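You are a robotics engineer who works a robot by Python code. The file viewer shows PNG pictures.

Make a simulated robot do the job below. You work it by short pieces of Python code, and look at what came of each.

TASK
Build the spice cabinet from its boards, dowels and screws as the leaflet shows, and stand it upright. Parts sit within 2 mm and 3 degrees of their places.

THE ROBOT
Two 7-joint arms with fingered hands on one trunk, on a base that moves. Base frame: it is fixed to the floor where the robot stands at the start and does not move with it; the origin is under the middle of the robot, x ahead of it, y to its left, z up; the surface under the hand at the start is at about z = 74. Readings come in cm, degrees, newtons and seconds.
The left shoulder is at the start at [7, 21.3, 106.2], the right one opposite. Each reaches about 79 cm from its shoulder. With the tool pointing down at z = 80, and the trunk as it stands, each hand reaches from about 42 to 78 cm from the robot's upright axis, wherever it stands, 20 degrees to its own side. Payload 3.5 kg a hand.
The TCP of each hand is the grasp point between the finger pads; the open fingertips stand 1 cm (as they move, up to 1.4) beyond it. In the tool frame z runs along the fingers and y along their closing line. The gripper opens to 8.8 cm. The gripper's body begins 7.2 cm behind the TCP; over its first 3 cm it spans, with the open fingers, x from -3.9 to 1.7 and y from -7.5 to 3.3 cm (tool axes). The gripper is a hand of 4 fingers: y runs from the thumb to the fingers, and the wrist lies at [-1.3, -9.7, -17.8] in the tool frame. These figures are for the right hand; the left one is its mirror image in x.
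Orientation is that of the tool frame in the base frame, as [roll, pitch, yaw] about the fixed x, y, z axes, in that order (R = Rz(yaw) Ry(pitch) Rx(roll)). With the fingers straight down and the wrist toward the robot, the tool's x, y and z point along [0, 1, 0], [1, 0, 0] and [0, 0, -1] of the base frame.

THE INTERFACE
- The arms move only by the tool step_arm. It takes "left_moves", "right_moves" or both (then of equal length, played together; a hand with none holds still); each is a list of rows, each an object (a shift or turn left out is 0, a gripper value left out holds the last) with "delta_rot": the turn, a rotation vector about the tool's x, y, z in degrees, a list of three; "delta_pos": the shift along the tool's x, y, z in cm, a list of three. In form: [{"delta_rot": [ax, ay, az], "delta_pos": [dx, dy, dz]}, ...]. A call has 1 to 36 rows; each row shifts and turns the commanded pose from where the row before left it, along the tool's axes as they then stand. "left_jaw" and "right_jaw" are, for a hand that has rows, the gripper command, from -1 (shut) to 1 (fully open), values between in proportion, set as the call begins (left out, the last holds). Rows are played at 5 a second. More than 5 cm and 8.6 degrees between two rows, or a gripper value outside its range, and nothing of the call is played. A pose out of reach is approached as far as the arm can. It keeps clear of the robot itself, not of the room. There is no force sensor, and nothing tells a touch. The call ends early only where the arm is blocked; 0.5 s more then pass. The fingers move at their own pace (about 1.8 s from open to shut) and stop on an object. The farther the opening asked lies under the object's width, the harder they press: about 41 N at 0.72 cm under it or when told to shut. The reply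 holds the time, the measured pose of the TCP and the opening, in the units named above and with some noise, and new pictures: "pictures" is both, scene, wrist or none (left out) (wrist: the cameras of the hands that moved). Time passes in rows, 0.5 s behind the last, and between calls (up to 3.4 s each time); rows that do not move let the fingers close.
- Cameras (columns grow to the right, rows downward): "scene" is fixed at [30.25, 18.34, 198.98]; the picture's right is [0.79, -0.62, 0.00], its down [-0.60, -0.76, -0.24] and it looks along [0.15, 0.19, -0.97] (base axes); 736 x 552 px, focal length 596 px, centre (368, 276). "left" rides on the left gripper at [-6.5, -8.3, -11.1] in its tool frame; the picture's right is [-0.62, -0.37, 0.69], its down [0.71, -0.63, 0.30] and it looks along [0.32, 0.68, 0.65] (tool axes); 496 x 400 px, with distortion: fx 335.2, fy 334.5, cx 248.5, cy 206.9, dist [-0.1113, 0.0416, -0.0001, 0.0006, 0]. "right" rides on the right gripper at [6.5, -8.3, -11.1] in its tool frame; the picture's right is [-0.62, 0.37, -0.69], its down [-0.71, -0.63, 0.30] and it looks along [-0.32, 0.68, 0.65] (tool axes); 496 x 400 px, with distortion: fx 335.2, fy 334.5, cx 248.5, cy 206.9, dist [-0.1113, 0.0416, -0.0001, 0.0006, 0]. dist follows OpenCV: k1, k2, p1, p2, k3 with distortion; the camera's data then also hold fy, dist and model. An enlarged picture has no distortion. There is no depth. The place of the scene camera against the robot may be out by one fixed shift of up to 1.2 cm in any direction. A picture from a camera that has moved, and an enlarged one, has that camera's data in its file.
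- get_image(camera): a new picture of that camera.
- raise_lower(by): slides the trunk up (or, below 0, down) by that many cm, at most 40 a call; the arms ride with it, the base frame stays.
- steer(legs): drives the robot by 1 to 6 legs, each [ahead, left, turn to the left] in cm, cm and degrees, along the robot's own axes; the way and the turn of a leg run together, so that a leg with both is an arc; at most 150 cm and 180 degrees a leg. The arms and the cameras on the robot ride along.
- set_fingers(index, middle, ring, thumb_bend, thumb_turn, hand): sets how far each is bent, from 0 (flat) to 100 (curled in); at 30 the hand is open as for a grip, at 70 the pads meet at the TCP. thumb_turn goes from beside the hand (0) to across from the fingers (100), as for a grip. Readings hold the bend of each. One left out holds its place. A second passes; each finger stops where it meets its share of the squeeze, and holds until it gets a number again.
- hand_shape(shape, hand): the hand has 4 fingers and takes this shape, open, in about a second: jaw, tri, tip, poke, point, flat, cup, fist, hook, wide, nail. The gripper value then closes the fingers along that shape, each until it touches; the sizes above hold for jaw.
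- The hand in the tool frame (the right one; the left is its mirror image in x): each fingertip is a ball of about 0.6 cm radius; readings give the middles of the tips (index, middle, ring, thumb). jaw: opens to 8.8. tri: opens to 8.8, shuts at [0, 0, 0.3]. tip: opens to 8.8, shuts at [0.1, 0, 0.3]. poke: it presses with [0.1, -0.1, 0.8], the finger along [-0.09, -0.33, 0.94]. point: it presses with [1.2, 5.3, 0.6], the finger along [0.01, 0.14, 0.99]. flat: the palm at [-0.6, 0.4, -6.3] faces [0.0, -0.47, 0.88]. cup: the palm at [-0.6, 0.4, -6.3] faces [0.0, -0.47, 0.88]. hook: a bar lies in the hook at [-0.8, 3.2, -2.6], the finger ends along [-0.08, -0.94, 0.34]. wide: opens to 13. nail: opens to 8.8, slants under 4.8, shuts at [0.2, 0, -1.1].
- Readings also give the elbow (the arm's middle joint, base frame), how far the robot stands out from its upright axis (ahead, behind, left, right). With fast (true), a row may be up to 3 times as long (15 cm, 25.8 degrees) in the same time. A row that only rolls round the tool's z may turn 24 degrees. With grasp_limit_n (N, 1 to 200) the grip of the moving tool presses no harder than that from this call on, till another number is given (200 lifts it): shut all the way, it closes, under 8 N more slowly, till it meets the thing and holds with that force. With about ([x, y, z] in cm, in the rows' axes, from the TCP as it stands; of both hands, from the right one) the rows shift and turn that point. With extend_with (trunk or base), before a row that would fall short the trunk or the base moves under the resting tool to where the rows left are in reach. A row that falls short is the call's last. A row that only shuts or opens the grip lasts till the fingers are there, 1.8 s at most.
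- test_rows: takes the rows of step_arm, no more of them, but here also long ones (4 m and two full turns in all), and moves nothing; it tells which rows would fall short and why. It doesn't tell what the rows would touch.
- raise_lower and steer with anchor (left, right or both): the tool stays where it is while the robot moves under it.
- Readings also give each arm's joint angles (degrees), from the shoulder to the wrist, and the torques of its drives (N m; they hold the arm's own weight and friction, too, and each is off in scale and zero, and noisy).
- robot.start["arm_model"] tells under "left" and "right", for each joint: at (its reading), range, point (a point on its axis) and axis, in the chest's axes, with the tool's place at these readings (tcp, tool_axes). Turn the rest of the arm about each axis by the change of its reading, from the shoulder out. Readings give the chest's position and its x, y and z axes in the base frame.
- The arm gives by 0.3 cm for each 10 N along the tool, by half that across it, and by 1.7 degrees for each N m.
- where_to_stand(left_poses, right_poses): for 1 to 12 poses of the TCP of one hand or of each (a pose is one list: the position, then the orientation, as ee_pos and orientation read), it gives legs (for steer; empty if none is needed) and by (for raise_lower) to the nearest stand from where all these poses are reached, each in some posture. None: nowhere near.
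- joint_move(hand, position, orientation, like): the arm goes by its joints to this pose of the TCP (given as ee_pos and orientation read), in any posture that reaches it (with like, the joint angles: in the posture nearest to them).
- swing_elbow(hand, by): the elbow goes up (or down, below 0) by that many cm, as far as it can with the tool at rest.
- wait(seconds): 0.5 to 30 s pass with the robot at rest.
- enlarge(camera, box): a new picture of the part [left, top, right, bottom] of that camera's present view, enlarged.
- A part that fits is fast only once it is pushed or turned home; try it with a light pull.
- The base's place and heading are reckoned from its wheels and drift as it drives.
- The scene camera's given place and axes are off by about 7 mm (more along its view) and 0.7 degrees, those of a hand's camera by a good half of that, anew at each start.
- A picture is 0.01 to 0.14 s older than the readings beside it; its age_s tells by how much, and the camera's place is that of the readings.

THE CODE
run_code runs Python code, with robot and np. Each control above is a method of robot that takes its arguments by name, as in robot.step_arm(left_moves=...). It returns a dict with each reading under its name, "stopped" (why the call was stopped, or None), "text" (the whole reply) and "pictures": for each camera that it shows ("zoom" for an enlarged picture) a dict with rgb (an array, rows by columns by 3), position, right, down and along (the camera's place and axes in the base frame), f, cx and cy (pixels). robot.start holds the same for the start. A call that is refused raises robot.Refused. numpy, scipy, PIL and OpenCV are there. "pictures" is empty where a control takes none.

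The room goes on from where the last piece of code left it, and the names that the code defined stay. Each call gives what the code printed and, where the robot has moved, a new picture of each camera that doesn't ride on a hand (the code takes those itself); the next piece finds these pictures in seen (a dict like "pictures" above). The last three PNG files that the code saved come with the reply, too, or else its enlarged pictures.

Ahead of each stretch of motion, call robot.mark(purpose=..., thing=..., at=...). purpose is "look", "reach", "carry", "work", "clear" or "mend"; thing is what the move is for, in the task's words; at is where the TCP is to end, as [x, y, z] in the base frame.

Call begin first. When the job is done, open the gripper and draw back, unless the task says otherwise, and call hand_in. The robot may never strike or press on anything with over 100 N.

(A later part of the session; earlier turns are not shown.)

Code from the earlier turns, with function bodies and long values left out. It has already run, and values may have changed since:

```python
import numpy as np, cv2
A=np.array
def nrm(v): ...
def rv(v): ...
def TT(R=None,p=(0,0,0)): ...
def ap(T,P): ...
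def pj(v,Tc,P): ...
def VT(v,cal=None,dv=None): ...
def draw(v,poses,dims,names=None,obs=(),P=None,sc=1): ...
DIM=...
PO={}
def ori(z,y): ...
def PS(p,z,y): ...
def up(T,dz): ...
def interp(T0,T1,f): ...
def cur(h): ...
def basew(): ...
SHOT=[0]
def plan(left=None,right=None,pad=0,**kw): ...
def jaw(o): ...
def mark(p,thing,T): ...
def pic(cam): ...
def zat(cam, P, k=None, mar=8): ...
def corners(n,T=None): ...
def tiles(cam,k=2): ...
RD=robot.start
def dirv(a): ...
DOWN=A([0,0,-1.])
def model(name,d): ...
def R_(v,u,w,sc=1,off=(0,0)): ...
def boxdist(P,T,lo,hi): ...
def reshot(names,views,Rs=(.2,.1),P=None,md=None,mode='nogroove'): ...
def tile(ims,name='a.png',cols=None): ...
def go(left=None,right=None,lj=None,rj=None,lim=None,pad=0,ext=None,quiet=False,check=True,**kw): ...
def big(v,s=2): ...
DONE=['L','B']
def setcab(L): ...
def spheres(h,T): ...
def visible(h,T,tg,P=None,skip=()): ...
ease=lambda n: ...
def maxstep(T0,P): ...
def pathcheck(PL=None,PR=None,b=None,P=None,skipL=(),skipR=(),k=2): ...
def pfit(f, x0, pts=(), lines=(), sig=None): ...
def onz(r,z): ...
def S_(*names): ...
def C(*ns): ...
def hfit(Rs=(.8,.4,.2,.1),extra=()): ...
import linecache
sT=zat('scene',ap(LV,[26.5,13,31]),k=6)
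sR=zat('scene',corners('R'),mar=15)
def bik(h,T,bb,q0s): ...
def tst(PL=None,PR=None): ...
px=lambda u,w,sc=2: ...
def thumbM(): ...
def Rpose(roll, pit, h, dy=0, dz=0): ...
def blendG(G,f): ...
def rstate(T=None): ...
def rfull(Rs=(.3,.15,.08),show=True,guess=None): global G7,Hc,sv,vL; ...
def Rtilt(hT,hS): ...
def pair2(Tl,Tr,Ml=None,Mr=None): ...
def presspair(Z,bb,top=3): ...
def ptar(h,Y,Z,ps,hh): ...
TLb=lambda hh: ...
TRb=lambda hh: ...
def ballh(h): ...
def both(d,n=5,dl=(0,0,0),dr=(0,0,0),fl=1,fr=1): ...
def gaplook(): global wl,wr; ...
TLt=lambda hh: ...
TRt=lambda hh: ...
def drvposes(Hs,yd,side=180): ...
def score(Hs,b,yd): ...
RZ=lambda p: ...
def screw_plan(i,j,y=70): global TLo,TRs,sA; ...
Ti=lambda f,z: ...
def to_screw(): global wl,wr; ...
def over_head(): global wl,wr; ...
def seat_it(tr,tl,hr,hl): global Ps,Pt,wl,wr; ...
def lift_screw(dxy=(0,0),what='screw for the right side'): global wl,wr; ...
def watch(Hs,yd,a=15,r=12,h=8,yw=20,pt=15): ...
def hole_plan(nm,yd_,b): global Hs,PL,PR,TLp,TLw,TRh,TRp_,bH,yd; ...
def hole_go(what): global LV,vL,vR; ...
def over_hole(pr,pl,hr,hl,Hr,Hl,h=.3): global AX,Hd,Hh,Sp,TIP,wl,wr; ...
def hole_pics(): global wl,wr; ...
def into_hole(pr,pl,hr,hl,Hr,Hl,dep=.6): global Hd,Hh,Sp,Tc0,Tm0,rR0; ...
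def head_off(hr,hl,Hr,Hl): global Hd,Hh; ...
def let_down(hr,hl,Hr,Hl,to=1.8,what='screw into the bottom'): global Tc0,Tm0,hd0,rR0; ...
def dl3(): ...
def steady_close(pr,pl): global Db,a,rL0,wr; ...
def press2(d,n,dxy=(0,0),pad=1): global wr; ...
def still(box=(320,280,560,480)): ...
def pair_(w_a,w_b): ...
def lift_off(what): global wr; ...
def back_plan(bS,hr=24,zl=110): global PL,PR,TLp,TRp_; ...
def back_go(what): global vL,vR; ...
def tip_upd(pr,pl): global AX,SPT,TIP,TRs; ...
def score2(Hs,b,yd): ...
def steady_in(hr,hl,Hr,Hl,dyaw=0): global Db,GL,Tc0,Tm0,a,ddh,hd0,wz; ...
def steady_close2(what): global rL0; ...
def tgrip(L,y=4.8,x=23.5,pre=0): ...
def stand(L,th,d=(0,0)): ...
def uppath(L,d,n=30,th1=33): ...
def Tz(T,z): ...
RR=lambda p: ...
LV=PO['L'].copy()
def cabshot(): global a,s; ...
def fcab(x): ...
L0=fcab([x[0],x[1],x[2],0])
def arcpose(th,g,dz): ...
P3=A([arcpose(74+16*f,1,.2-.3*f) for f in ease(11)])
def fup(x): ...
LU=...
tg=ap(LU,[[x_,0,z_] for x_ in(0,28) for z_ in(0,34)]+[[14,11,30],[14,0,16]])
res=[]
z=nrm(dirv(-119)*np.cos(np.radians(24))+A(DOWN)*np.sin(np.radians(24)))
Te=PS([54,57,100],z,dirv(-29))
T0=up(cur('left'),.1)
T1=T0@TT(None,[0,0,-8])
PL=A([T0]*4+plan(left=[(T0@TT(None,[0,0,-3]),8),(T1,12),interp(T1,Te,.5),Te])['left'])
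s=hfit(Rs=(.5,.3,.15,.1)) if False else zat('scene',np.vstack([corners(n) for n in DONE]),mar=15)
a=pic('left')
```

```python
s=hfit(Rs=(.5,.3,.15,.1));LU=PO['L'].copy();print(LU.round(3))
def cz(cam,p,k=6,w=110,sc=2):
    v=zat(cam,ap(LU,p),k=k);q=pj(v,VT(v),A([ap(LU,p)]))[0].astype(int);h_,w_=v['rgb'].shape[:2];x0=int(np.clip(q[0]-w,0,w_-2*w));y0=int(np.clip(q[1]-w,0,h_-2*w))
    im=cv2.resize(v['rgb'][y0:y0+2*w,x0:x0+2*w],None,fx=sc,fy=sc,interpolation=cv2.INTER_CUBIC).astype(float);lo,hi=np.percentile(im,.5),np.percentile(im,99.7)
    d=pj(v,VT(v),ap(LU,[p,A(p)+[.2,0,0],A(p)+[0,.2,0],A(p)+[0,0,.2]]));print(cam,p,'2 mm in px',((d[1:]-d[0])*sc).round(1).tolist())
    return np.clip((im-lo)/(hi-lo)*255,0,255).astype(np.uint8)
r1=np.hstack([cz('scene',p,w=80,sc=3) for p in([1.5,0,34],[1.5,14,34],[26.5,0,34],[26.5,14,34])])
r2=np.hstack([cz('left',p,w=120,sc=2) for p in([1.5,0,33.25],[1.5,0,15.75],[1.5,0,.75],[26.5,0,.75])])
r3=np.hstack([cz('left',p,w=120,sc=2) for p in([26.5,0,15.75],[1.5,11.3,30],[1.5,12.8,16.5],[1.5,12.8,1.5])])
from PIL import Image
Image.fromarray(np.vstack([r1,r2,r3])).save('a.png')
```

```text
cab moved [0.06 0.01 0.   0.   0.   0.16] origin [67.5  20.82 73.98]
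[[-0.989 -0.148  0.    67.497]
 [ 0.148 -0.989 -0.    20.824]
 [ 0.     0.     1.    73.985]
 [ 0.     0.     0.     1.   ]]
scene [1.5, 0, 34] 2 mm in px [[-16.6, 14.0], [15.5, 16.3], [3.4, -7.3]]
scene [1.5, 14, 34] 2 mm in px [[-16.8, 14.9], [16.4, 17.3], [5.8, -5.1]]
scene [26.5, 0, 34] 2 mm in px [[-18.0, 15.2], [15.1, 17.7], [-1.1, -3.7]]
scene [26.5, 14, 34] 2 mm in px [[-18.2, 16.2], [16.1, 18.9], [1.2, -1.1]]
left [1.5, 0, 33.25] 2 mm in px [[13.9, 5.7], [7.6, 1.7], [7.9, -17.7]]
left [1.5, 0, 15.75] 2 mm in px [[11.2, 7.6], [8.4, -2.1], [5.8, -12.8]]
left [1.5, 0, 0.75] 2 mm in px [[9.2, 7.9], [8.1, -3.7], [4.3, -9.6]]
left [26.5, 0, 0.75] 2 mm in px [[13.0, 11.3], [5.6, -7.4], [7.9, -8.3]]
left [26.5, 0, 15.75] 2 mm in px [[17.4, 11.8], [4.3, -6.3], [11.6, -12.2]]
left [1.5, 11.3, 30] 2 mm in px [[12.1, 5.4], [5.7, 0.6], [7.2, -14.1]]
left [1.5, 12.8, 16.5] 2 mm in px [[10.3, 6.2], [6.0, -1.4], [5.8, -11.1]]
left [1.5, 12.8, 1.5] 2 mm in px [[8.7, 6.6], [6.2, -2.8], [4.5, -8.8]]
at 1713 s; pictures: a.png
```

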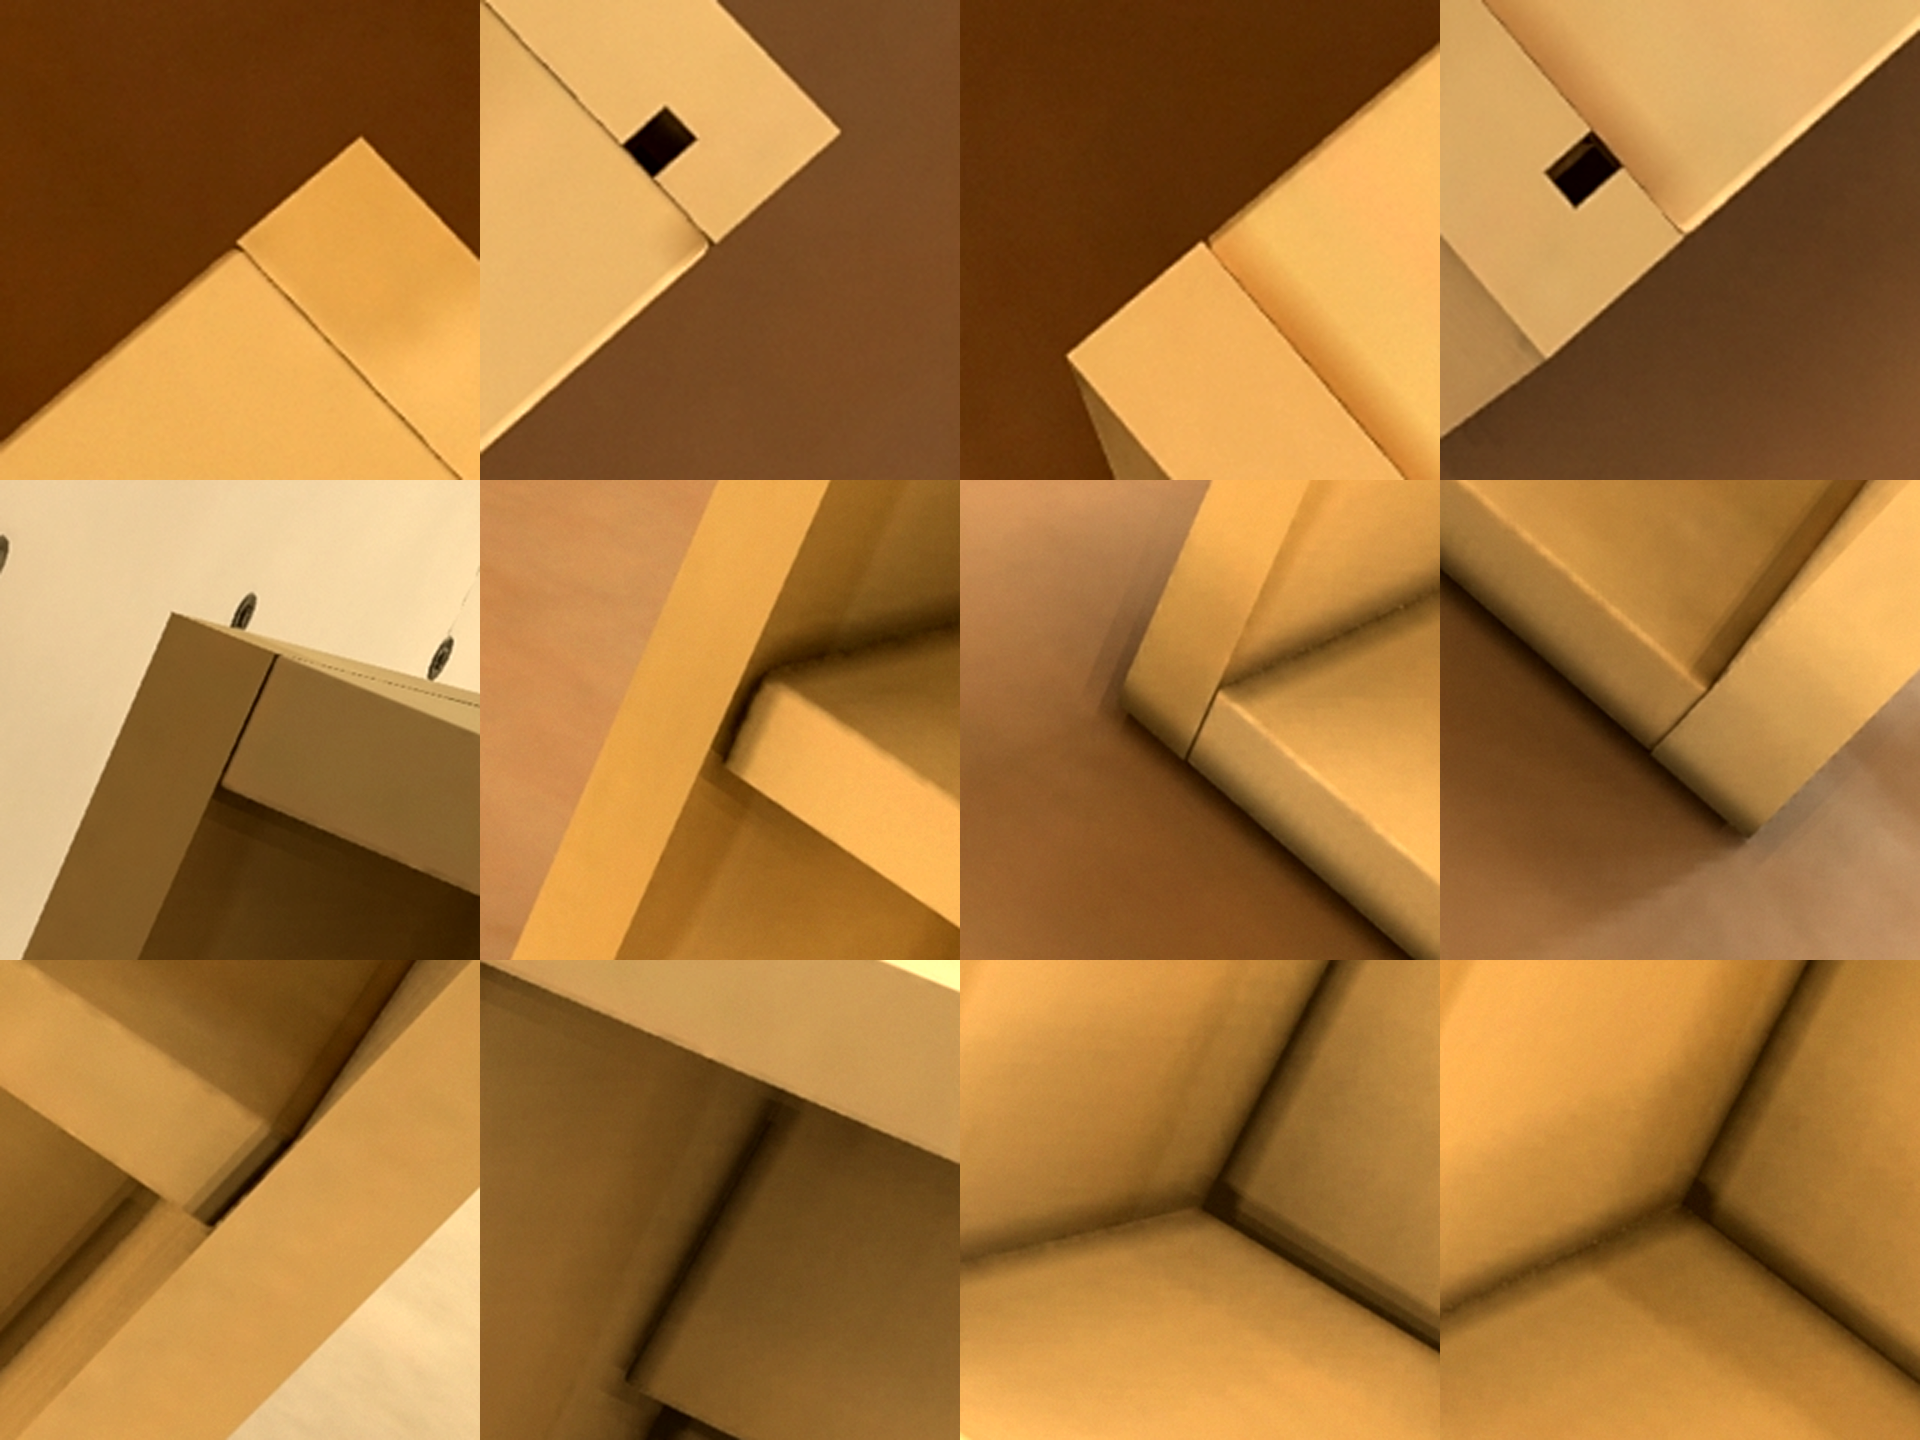

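```python
vL=tiles('left');reshot(['L','B','T','R'],vL,Rs=(.4,.2,.1),mode='sil')
ims=[zat('left',ap(LU,[1.5,11.3,29.5]),k=6) for _ in range(6)];v=ims[0]
ref=cv2.cvtColor(v['rgb'],cv2.COLOR_RGB2GRAY).astype(np.float32);acc=np.zeros(v['rgb'].shape)
for w in ims:
    d,_=cv2.phaseCorrelate(ref,cv2.cvtColor(w['rgb'],cv2.COLOR_RGB2GRAY).astype(np.float32));acc+=cv2.warpAffine(w['rgb'].astype(np.float32),A([[1,0,-d[0]],[0,1,-d[1]]],np.float32),ref.shape[::-1],borderMode=cv2.BORDER_REPLICATE)
acc/=len(ims);Tv=VT(v)
# look at the rail's end in the plane of the left side's inner face: columns = Y, rows = Z
Ys=np.arange(9.5,14,.01);Zs=np.arange(32.5,23,-.01);YY,ZZ=np.meshgrid(Ys,Zs);q=pj(v,Tv,ap(LU,np.c_[np.full(YY.size,1.5),YY.ravel(),ZZ.ravel()])).reshape(*YY.shape,2).astype(np.float32)
im=cv2.remap(acc.astype(np.float32),q[...,0],q[...,1],cv2.INTER_CUBIC);lo,hi=np.percentile(im,.5),np.percentile(im,85);im=np.clip((im-lo)/(hi-lo)*255,0,255).astype(np.uint8)
g=im.astype(float).mean(2)
for z_ in(31,30.5,30,29.5,29,28.5,28,27.6):
    r=g[int((32.5-z_)*100)-15:int((32.5-z_)*100)+15].mean(0);print(z_,Ys[100+np.argmin(cv2.GaussianBlur(r[None],(0,0),4)[0][100:270])].round(2),end=' | ')
print()
for z_ in(26.5,25.5,24.5,23.5):
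    r=g[int((32.5-z_)*100)-15:int((32.5-z_)*100)+15].mean(0);print(z_,Ys[270+np.argmin(cv2.GaussianBlur(r[None],(0,0),4)[0][270:420])].round(2),end=' | ')
Image.fromarray(im).save('b.png')
w=zat('left',ap(LU,[[0,0,0],[28,0,0],[0,0,34],[14,12,34],[28,0,18]]),mar=10);tile([big(w),big(draw(w,PO,DIM,DONE))],'a.png')
```

```text
edges 560 med 0.017 p90 0.074 | pts 0 med 0.000 max 0.000
31 11.44 | 30.5 11.39 | 30 11.35 | 29.5 11.28 | 29 11.22 | 28.5 11.16 | 28 11.1 | 27.6 11.08 | 
26.5 12.94 | 25.5 12.97 | 24.5 12.94 | 23.5 12.2 |
at 1713 s; pictures: b.png, a.png
```

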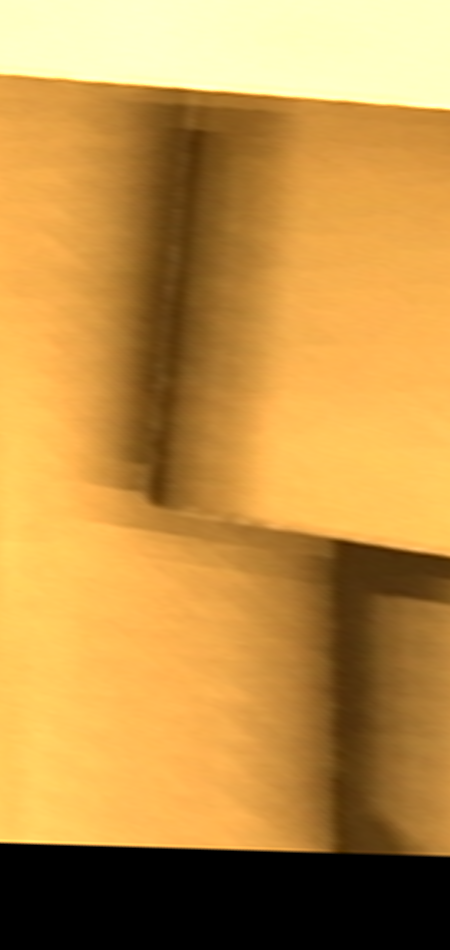

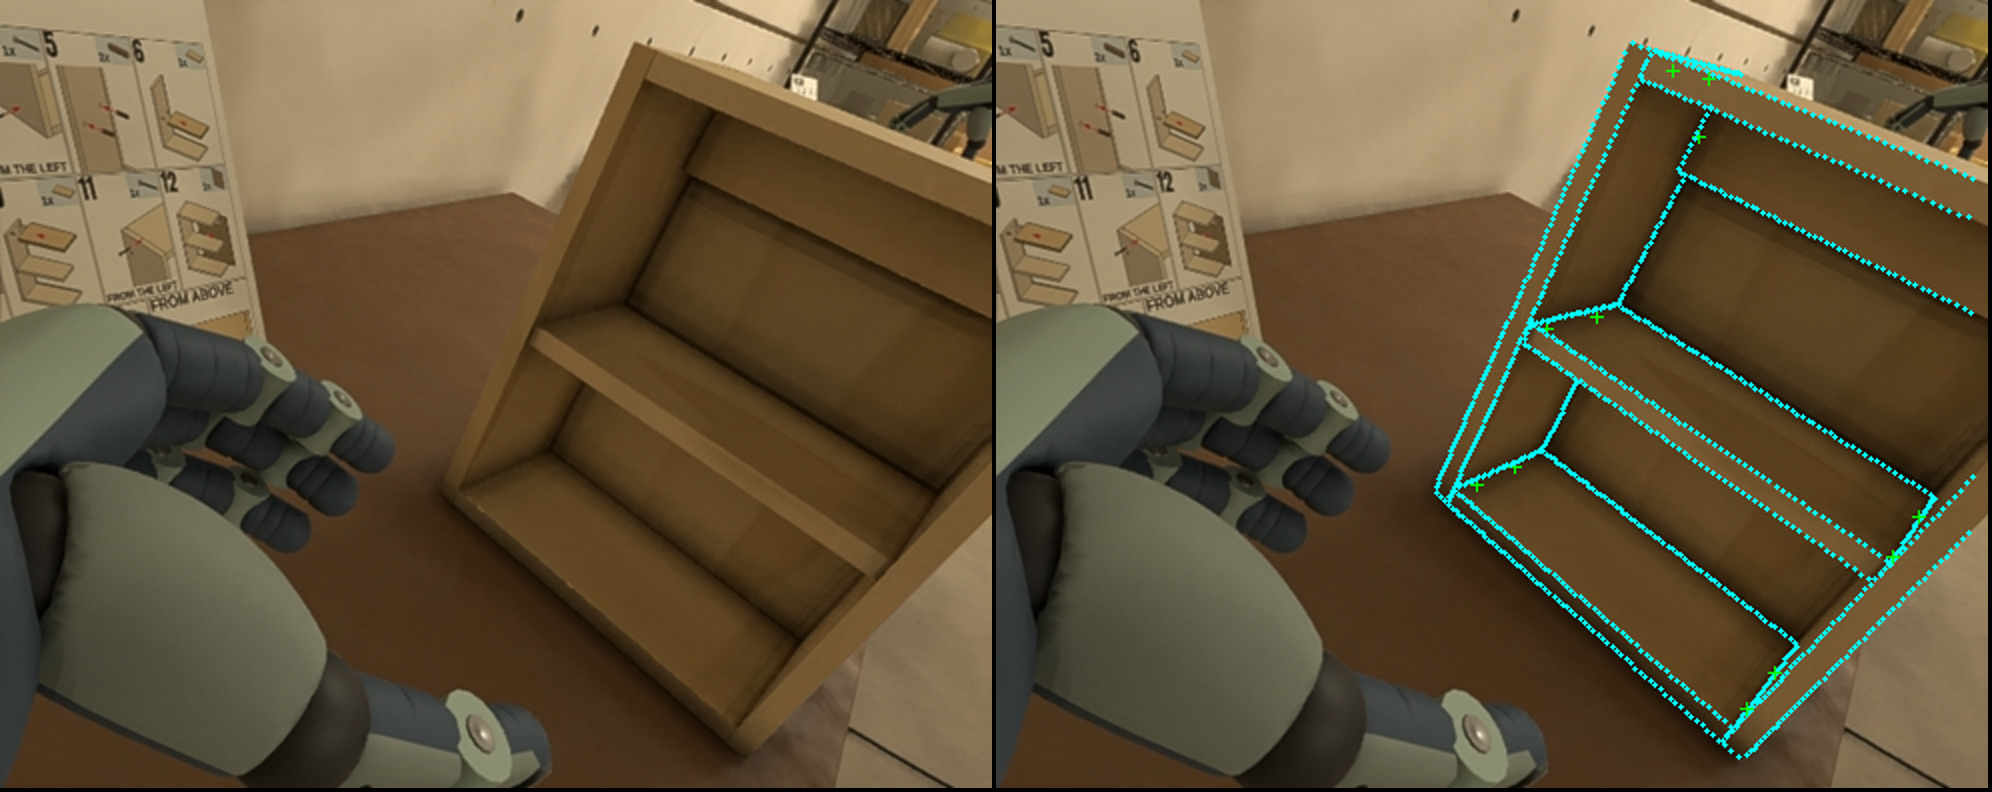

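```python
views={k:v for k,v in globals().items() if isinstance(v,dict) and 'rgb' in v and 'cam' in v}
print([(k,v['cam'],v.get('shot'),v['rgb'].shape[:2]) for k,v in views.items()])
lists={k:v for k,v in globals().items() if isinstance(v,list) and len(v) and isinstance(v[0],dict) and 'rgb' in v[0]}
print([(k,len(v),v[0]['cam'],v[0].get('shot')) for k,v in lists.items()]);print(SHOT)
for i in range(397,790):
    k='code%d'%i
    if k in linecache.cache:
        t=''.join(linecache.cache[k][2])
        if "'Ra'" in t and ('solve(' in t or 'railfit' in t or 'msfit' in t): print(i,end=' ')
```

```text
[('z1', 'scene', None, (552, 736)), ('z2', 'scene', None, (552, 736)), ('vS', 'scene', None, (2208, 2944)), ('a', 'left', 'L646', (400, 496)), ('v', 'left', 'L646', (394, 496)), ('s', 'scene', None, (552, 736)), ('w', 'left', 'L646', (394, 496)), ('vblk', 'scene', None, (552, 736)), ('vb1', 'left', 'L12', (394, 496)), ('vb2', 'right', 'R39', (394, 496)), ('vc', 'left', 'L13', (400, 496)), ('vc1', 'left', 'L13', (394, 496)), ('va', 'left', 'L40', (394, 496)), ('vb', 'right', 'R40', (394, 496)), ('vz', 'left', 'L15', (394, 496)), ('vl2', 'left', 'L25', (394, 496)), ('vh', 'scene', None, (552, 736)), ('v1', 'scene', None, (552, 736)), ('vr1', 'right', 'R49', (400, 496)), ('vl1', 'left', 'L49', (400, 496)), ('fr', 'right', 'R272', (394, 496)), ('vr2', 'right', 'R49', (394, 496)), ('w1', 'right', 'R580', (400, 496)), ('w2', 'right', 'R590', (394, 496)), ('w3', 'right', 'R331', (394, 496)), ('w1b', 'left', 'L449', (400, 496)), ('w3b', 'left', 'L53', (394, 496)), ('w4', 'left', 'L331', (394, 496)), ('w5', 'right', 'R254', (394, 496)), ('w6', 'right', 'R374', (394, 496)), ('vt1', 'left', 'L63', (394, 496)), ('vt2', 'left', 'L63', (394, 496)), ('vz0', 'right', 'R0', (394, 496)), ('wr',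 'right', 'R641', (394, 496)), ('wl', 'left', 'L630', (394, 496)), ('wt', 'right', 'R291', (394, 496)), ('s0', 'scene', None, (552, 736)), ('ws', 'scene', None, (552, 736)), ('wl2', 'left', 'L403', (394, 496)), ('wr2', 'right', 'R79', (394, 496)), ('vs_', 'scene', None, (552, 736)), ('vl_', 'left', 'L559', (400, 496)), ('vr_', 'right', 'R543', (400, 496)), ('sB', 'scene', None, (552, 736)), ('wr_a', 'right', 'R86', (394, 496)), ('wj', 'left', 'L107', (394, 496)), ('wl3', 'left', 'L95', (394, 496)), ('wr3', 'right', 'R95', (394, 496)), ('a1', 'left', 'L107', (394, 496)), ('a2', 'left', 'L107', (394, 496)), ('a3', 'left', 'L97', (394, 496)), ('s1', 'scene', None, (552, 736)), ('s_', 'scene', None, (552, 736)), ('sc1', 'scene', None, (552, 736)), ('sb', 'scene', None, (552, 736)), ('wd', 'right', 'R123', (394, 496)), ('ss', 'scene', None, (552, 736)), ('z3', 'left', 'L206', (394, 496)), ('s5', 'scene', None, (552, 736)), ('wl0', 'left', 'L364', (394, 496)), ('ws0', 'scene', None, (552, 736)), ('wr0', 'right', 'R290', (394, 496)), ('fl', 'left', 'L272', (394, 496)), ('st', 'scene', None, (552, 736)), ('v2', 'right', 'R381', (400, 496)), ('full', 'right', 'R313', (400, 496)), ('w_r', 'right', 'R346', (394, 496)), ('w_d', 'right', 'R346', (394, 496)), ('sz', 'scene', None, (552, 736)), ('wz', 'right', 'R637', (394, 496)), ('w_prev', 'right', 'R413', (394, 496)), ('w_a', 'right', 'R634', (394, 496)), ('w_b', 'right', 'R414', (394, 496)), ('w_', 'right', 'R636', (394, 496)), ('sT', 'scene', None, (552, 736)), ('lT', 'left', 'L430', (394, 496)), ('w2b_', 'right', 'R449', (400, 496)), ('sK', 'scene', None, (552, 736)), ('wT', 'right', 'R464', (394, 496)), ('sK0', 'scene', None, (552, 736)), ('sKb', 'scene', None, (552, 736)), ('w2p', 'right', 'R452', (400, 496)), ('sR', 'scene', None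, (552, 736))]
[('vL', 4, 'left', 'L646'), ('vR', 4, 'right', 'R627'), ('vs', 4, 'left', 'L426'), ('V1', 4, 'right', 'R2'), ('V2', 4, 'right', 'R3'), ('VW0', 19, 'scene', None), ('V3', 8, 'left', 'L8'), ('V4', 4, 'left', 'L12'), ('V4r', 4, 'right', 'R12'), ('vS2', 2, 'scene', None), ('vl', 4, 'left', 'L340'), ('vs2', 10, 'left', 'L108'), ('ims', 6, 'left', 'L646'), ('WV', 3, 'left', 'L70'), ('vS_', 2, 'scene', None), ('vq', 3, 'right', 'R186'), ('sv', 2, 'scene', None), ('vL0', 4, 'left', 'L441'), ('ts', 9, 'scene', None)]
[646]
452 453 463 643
at 1713 s; pictures: none, as the robot has not moved
```

```python
def sheet(names,cols=5,w=400):
    ims=[]
    for n in names:
        v=eval(n);im=cv2.resize(v['rgb'],(w,int(w*.78)));im=np.ascontiguousarray(im);cv2.putText(im,n,(5,22),cv2.FONT_HERSHEY_SIMPLEX,.7,(0,255,255),2);ims.append(im)
    while len(ims)%cols: ims.append(np.zeros_like(ims[0]))
    return np.vstack([np.hstack(ims[i:i+cols]) for i in range(0,len(ims),cols)])
Image.fromarray(sheet(['z1','z2','v1','vh','s0','ws','vs_','sB','s1','s_','sc1','sb','ss','s5','ws0','st','sz','sT','sK','sK0','sKb','sR','sv[0]','sv[1]','wT','lT','w2b_','w2p','vl_','vr_'])).save('a.png')
Image.fromarray(sheet(['ts[%d]'%i for i in range(9)]+['vL0[%d]'%i for i in range(4)]+['vs[%d]'%i for i in range(4)]+['wl2','w1b','wl0','w6','v2','vl[1]','vl[3]','w3'])).save('b.png')
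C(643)
```

```text
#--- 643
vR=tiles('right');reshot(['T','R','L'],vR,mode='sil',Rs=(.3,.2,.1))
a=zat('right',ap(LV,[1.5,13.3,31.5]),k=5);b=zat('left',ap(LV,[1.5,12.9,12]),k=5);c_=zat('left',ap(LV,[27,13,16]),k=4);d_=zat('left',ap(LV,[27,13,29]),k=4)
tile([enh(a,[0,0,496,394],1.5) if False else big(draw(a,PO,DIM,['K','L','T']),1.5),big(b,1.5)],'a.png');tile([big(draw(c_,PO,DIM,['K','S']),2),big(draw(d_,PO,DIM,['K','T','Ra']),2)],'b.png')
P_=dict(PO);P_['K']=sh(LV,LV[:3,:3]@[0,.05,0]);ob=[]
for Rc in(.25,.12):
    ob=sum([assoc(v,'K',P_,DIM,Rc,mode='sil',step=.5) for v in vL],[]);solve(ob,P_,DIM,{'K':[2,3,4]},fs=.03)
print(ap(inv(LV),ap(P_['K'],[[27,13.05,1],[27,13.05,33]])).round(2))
at 1713 s; pictures: a.png, b.png
```

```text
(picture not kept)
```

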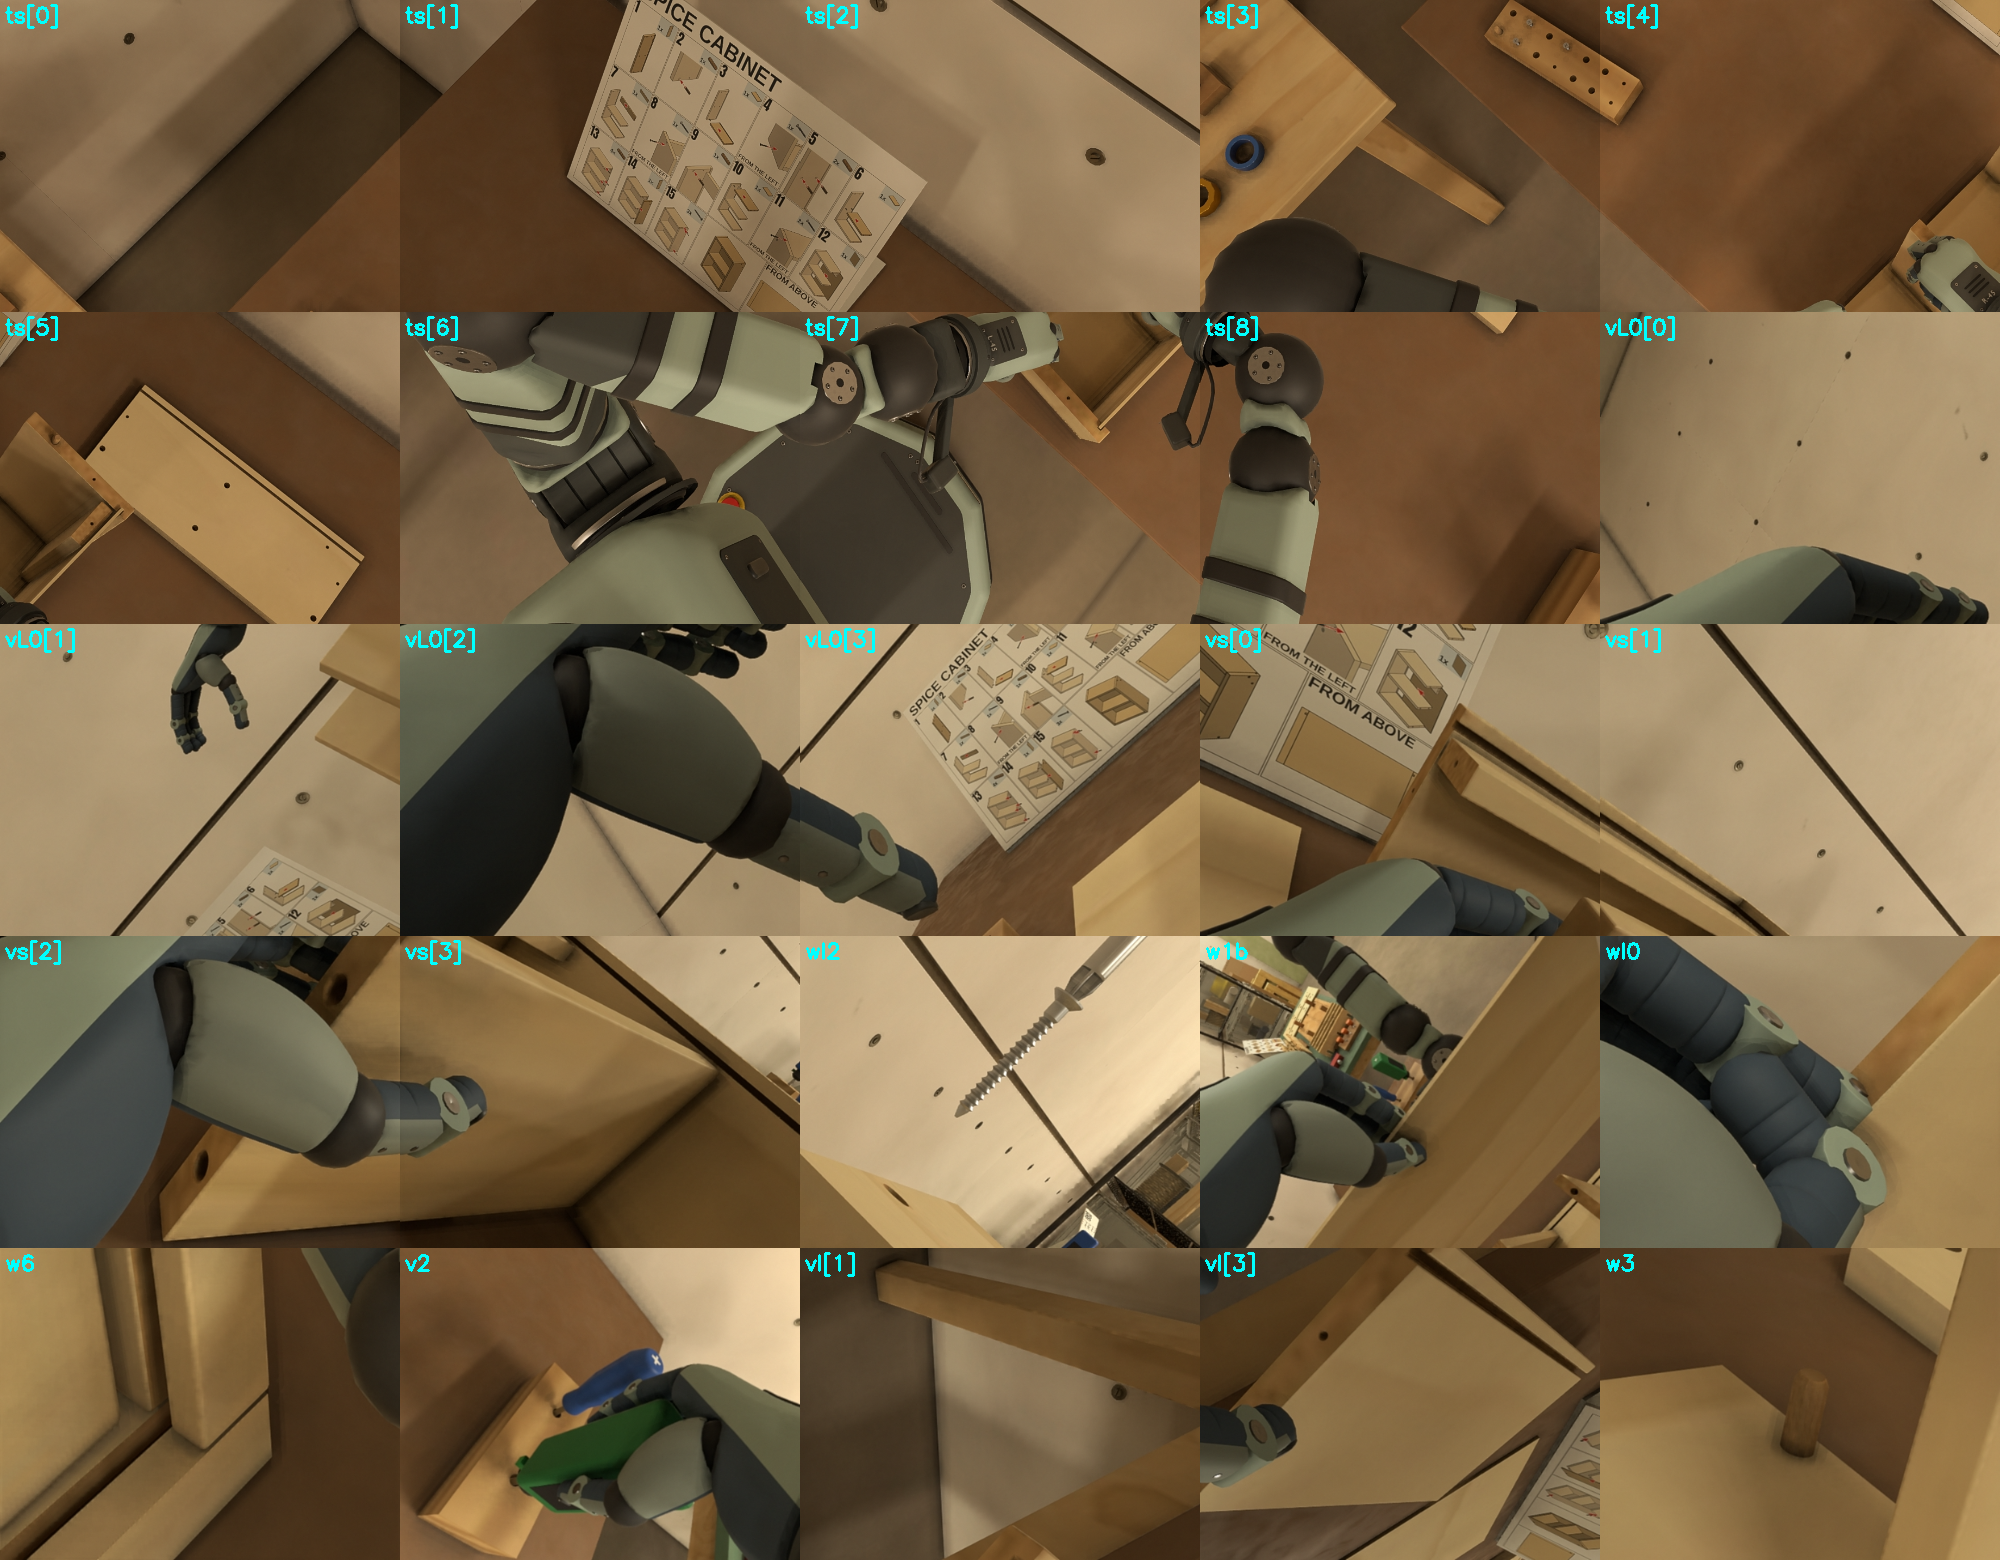

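```python
def rect(v,L,X,Ys,Zs):
    YY,ZZ=np.meshgrid(Ys,Zs);q=pj(v,VT(v),ap(L,np.c_[np.full(YY.size,X),YY.ravel(),ZZ.ravel()])).reshape(*YY.shape,2).astype(np.float32)
    return cv2.remap(v['rgb'],q[...,0],q[...,1],cv2.INTER_CUBIC)
c_=onz(R_(sT,307,293),100.48);print(c_);Lx=LV.copy();Lx[:3,3]+=c_-ap(Lx,[26.5,11.95,29.8])
im=rect(sT,Lx,26.5,np.arange(7,16,.01),np.arange(35,25,-.01))
c2=onz(R_(sR,165,305),100.48);Lx2=LV.copy();Lx2[:3,3]+=c2-ap(Lx2,[26.5,11.95,29.8]);im2=rect(sR,Lx2,26.5,np.arange(7,16,.01),np.arange(35,25,-.01))
Image.fromarray(np.hstack([im,im2])).save('a.png')
```

```text
[ 66.68851928   3.3483332  100.48      ]
at 1713 s; pictures: a.png
```

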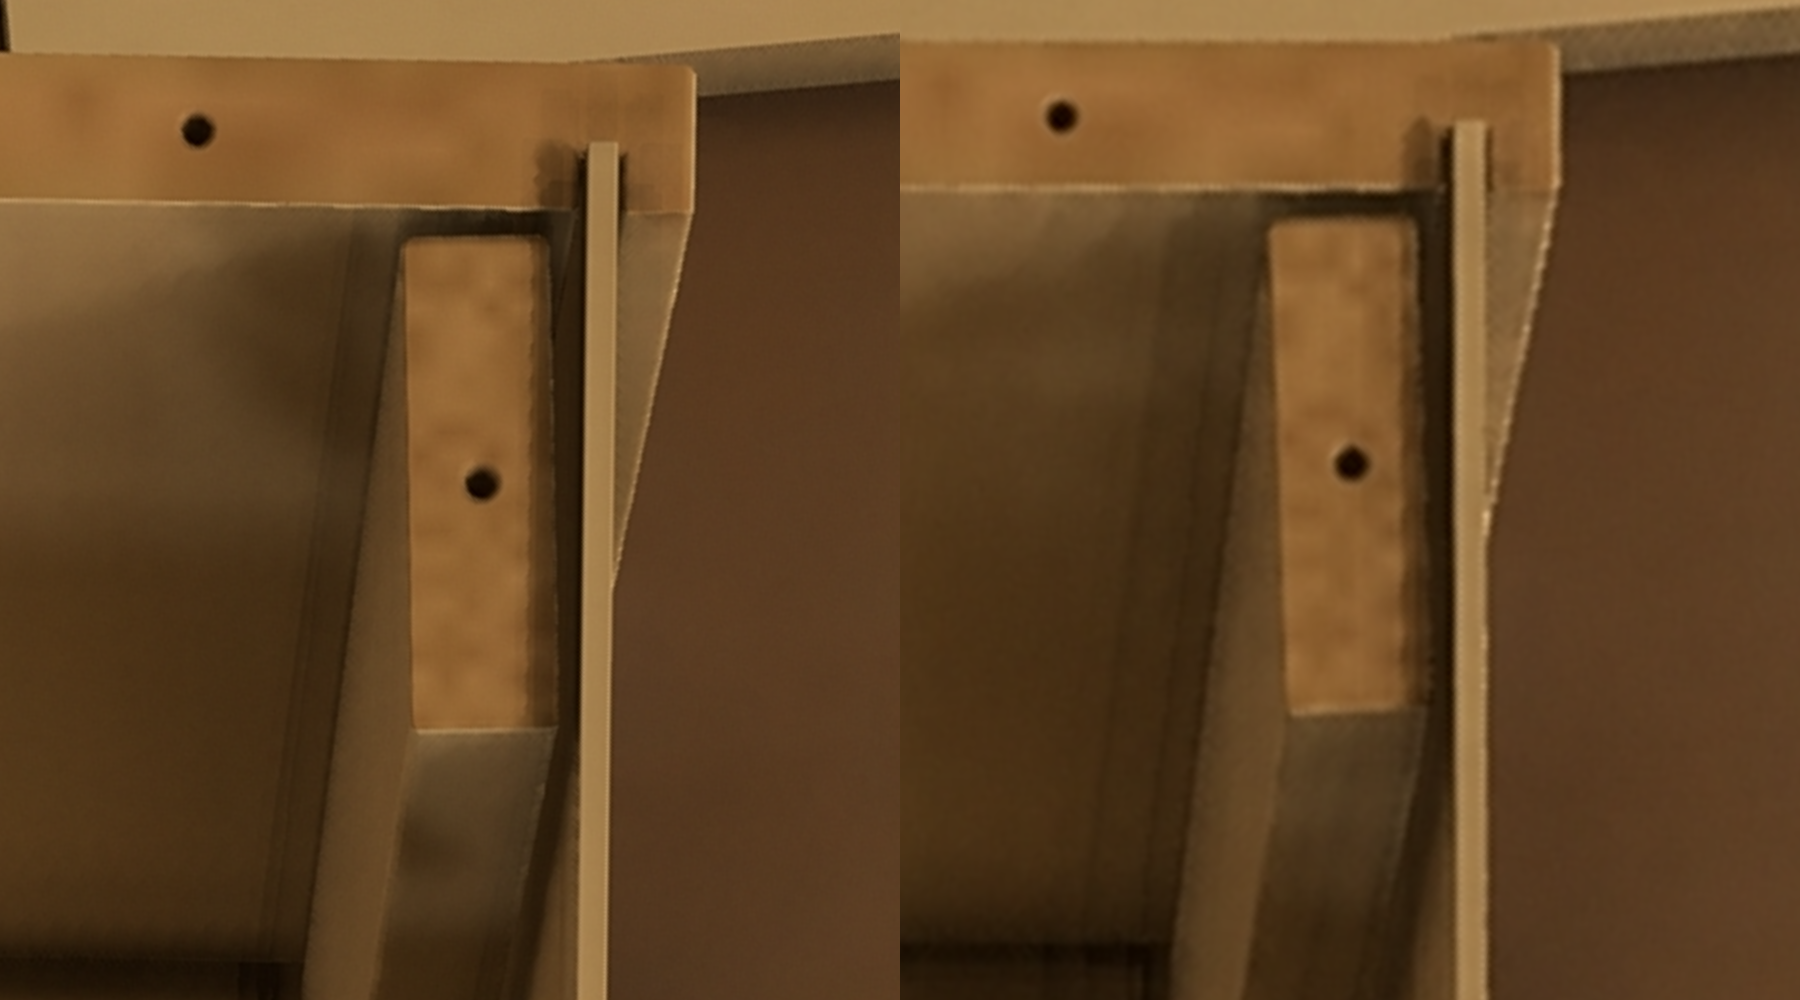

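```python
S_('ppose','pokepose','cabT','_sph0','_hm0','findedge','reshot','ptar')
Xc,Yc,Zc=LU[:3,0],LU[:3,1],LU[:3,2]
def Lpush(y,x=14,z=27.75,roll=0,pit=0):
    R=ori(Yc,Zc)@rv([0,0,roll])@rv([pit,0,0]);return TT(R,ap(LU,[x,y,z])-R@A([-.1,-.1,.8]))
def Rback(y,x=14,z=27.75,roll=0,pit=0):
    R=rv(Xc*pit)@ori(-Yc,Zc)@rv([0,0,roll]);return TT(R,ap(LU,[x,y,z])-R@A([0,0,.85]))
b=basew()
for roll in(0,-15,15):
    T=Lpush(11.1,roll=roll);c_,r_=spheres('left',T)
    print('left',roll,bik('left',T,b,[[53,63,65,120,-53,-47,-122]]),{n:round(float((boxdist(c_,LU,model(n,DIM)['lo'],model(n,DIM)['hi'])-r_).min()),1) for n in('T','S','L','R')})
for roll in(-90,-45,0,45,90):
    for pit in(0,15):
        T=Rback(13.2,roll=roll,pit=pit);print('right',roll,pit,T[:3,1].round(2),T[:3,2].round(2),bik('right',T,b,[RD['right_joint angles'],[60,60,80,100,40,-30,0]]))
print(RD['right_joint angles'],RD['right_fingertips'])
```

```text
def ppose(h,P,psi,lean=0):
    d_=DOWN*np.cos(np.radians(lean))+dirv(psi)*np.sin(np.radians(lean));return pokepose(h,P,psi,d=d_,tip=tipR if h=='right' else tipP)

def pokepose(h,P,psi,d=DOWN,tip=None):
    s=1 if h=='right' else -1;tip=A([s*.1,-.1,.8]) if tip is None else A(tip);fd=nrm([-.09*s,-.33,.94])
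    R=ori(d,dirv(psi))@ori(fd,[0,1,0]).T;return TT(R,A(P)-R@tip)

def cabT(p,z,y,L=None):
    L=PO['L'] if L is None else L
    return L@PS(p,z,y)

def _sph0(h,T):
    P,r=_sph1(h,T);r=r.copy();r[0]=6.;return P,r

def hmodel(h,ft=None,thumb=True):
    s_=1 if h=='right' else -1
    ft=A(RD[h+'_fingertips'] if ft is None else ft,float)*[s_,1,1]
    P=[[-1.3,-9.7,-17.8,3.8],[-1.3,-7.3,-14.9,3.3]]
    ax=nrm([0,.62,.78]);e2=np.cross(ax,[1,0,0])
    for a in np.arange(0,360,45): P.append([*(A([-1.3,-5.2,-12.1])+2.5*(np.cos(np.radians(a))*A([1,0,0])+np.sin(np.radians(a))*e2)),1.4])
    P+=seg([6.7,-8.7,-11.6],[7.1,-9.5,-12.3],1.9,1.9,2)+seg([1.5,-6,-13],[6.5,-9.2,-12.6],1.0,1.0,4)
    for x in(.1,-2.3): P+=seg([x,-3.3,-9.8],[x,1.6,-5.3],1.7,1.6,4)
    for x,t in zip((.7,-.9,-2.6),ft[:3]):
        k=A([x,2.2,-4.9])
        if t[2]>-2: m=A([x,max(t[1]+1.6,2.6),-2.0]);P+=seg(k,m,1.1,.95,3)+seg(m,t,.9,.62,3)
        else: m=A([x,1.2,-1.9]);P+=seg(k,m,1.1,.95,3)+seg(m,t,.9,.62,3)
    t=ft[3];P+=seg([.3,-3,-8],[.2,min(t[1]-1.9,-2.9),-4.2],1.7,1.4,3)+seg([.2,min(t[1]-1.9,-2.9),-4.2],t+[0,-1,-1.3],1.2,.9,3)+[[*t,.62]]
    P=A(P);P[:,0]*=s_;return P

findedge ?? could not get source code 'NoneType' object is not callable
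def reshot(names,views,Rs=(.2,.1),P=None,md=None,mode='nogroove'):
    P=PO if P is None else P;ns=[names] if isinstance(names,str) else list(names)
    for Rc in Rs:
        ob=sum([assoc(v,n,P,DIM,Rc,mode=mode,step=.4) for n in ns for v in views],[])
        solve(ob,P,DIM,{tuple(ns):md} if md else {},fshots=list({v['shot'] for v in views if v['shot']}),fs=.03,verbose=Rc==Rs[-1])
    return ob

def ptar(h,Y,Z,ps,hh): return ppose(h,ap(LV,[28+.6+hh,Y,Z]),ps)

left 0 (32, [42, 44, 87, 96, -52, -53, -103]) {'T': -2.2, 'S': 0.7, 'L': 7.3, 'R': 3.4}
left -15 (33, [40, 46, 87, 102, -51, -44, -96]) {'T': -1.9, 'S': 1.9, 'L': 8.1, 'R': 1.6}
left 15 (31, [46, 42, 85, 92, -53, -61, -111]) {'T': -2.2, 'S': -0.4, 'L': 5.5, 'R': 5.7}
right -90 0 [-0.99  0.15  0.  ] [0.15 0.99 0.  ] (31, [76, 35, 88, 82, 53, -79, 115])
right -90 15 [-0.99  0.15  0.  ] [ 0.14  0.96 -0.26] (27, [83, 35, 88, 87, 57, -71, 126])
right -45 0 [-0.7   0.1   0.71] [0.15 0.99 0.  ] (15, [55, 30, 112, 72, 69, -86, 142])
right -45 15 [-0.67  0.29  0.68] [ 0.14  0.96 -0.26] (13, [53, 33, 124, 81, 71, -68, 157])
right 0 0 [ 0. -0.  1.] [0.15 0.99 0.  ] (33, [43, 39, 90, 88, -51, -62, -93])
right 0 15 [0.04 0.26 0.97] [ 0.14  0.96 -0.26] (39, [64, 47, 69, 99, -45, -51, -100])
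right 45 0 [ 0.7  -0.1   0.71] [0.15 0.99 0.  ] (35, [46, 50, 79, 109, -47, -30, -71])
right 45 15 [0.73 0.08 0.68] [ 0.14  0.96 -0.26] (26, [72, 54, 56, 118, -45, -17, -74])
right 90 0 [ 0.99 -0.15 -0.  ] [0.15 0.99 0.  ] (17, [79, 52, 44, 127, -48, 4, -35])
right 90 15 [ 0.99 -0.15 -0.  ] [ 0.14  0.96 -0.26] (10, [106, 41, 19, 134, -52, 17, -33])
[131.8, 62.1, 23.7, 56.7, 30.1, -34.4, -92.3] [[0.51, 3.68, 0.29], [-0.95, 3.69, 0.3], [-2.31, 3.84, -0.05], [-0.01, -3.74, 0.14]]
at 1713 s; pictures: none, as the robot has not moved
```

```python
S_('Lpush','Rback','rect','cz','go','plan','tst','lin','force','wrench','pathcheck','hclear','hmodel','spheres','cur','meas','stat','mark')
```

```text
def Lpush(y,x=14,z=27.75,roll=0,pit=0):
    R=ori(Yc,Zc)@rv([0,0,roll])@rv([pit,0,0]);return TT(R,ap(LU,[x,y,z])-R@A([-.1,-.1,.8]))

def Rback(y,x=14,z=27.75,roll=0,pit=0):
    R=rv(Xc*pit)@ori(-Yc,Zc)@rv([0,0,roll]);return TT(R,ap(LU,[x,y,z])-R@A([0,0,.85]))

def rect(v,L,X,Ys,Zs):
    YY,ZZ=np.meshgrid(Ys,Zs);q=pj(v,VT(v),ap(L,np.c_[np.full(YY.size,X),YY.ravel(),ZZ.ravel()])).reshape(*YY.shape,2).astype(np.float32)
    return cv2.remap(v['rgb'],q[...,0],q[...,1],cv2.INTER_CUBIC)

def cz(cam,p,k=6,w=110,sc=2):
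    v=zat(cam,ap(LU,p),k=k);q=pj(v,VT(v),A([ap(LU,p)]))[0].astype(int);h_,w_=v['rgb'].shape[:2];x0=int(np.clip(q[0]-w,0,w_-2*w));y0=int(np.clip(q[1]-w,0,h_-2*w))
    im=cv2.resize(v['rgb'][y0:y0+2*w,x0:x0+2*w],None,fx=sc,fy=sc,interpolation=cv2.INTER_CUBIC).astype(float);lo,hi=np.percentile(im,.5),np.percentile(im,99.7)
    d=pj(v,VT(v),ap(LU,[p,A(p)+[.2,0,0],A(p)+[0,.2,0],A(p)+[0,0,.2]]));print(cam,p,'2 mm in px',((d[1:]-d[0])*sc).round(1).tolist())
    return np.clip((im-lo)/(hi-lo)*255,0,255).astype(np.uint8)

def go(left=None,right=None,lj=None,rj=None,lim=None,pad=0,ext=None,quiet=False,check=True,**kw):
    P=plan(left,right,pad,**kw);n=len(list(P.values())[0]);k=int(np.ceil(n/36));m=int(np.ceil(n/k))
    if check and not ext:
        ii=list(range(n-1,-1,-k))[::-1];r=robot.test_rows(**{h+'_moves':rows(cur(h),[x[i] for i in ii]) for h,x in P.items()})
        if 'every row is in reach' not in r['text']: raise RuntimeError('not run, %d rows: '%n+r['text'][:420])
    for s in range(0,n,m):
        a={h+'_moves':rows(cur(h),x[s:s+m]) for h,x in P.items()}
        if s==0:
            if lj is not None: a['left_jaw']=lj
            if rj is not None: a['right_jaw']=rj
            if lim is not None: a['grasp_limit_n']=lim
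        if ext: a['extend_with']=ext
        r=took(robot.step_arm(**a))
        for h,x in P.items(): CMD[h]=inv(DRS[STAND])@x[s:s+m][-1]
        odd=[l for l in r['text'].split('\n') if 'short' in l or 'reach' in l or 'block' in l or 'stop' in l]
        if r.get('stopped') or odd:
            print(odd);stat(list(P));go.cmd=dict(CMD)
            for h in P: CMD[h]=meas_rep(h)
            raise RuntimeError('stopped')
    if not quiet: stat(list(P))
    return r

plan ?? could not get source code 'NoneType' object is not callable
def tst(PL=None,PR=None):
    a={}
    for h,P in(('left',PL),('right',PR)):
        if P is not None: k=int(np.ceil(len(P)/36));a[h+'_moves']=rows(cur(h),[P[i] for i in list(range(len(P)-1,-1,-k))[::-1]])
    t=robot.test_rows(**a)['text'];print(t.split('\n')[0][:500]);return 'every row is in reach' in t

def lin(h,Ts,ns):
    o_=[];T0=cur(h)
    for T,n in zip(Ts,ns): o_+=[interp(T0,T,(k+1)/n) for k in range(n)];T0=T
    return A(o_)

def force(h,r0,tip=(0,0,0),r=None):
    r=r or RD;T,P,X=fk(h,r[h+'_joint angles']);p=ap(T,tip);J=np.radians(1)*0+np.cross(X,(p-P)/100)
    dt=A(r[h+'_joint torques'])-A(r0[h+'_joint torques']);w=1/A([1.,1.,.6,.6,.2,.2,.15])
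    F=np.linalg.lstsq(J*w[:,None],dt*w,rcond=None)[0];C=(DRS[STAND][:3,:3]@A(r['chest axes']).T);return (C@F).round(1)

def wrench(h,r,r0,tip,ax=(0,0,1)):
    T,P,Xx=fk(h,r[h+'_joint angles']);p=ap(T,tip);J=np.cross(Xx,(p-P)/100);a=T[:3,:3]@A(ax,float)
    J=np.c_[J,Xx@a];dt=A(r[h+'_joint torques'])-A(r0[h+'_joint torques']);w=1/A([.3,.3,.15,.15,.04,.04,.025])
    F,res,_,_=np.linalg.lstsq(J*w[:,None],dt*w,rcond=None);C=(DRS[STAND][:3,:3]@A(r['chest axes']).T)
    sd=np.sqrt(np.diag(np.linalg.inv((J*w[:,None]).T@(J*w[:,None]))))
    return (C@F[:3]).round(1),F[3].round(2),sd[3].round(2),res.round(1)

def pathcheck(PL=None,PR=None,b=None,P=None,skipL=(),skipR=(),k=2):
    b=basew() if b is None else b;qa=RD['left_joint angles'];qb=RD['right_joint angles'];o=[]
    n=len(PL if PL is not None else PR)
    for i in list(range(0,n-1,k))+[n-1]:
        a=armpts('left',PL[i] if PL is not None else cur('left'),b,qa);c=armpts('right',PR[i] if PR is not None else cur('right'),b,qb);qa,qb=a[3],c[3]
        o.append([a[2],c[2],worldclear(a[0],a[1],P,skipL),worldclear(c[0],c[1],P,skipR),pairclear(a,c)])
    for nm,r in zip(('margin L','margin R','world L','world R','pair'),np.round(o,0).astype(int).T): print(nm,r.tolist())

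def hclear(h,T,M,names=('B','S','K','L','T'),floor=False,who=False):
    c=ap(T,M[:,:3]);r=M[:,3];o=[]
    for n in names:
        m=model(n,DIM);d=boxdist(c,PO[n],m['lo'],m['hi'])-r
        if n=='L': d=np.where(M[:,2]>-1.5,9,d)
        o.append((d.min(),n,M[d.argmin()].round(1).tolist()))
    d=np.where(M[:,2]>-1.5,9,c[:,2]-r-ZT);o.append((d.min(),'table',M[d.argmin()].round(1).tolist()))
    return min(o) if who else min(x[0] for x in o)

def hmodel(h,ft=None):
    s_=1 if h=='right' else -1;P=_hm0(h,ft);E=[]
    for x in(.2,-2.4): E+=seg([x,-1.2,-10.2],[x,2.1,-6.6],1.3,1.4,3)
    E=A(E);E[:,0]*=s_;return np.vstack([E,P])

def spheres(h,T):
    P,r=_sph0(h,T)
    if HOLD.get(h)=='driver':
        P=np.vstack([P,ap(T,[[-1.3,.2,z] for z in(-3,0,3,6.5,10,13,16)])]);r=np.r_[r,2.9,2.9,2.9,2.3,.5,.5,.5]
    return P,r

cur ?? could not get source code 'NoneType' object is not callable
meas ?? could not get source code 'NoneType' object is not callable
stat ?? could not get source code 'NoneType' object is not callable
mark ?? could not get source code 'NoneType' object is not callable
at 1713 s; pictures: none, as the robot has not moved
```

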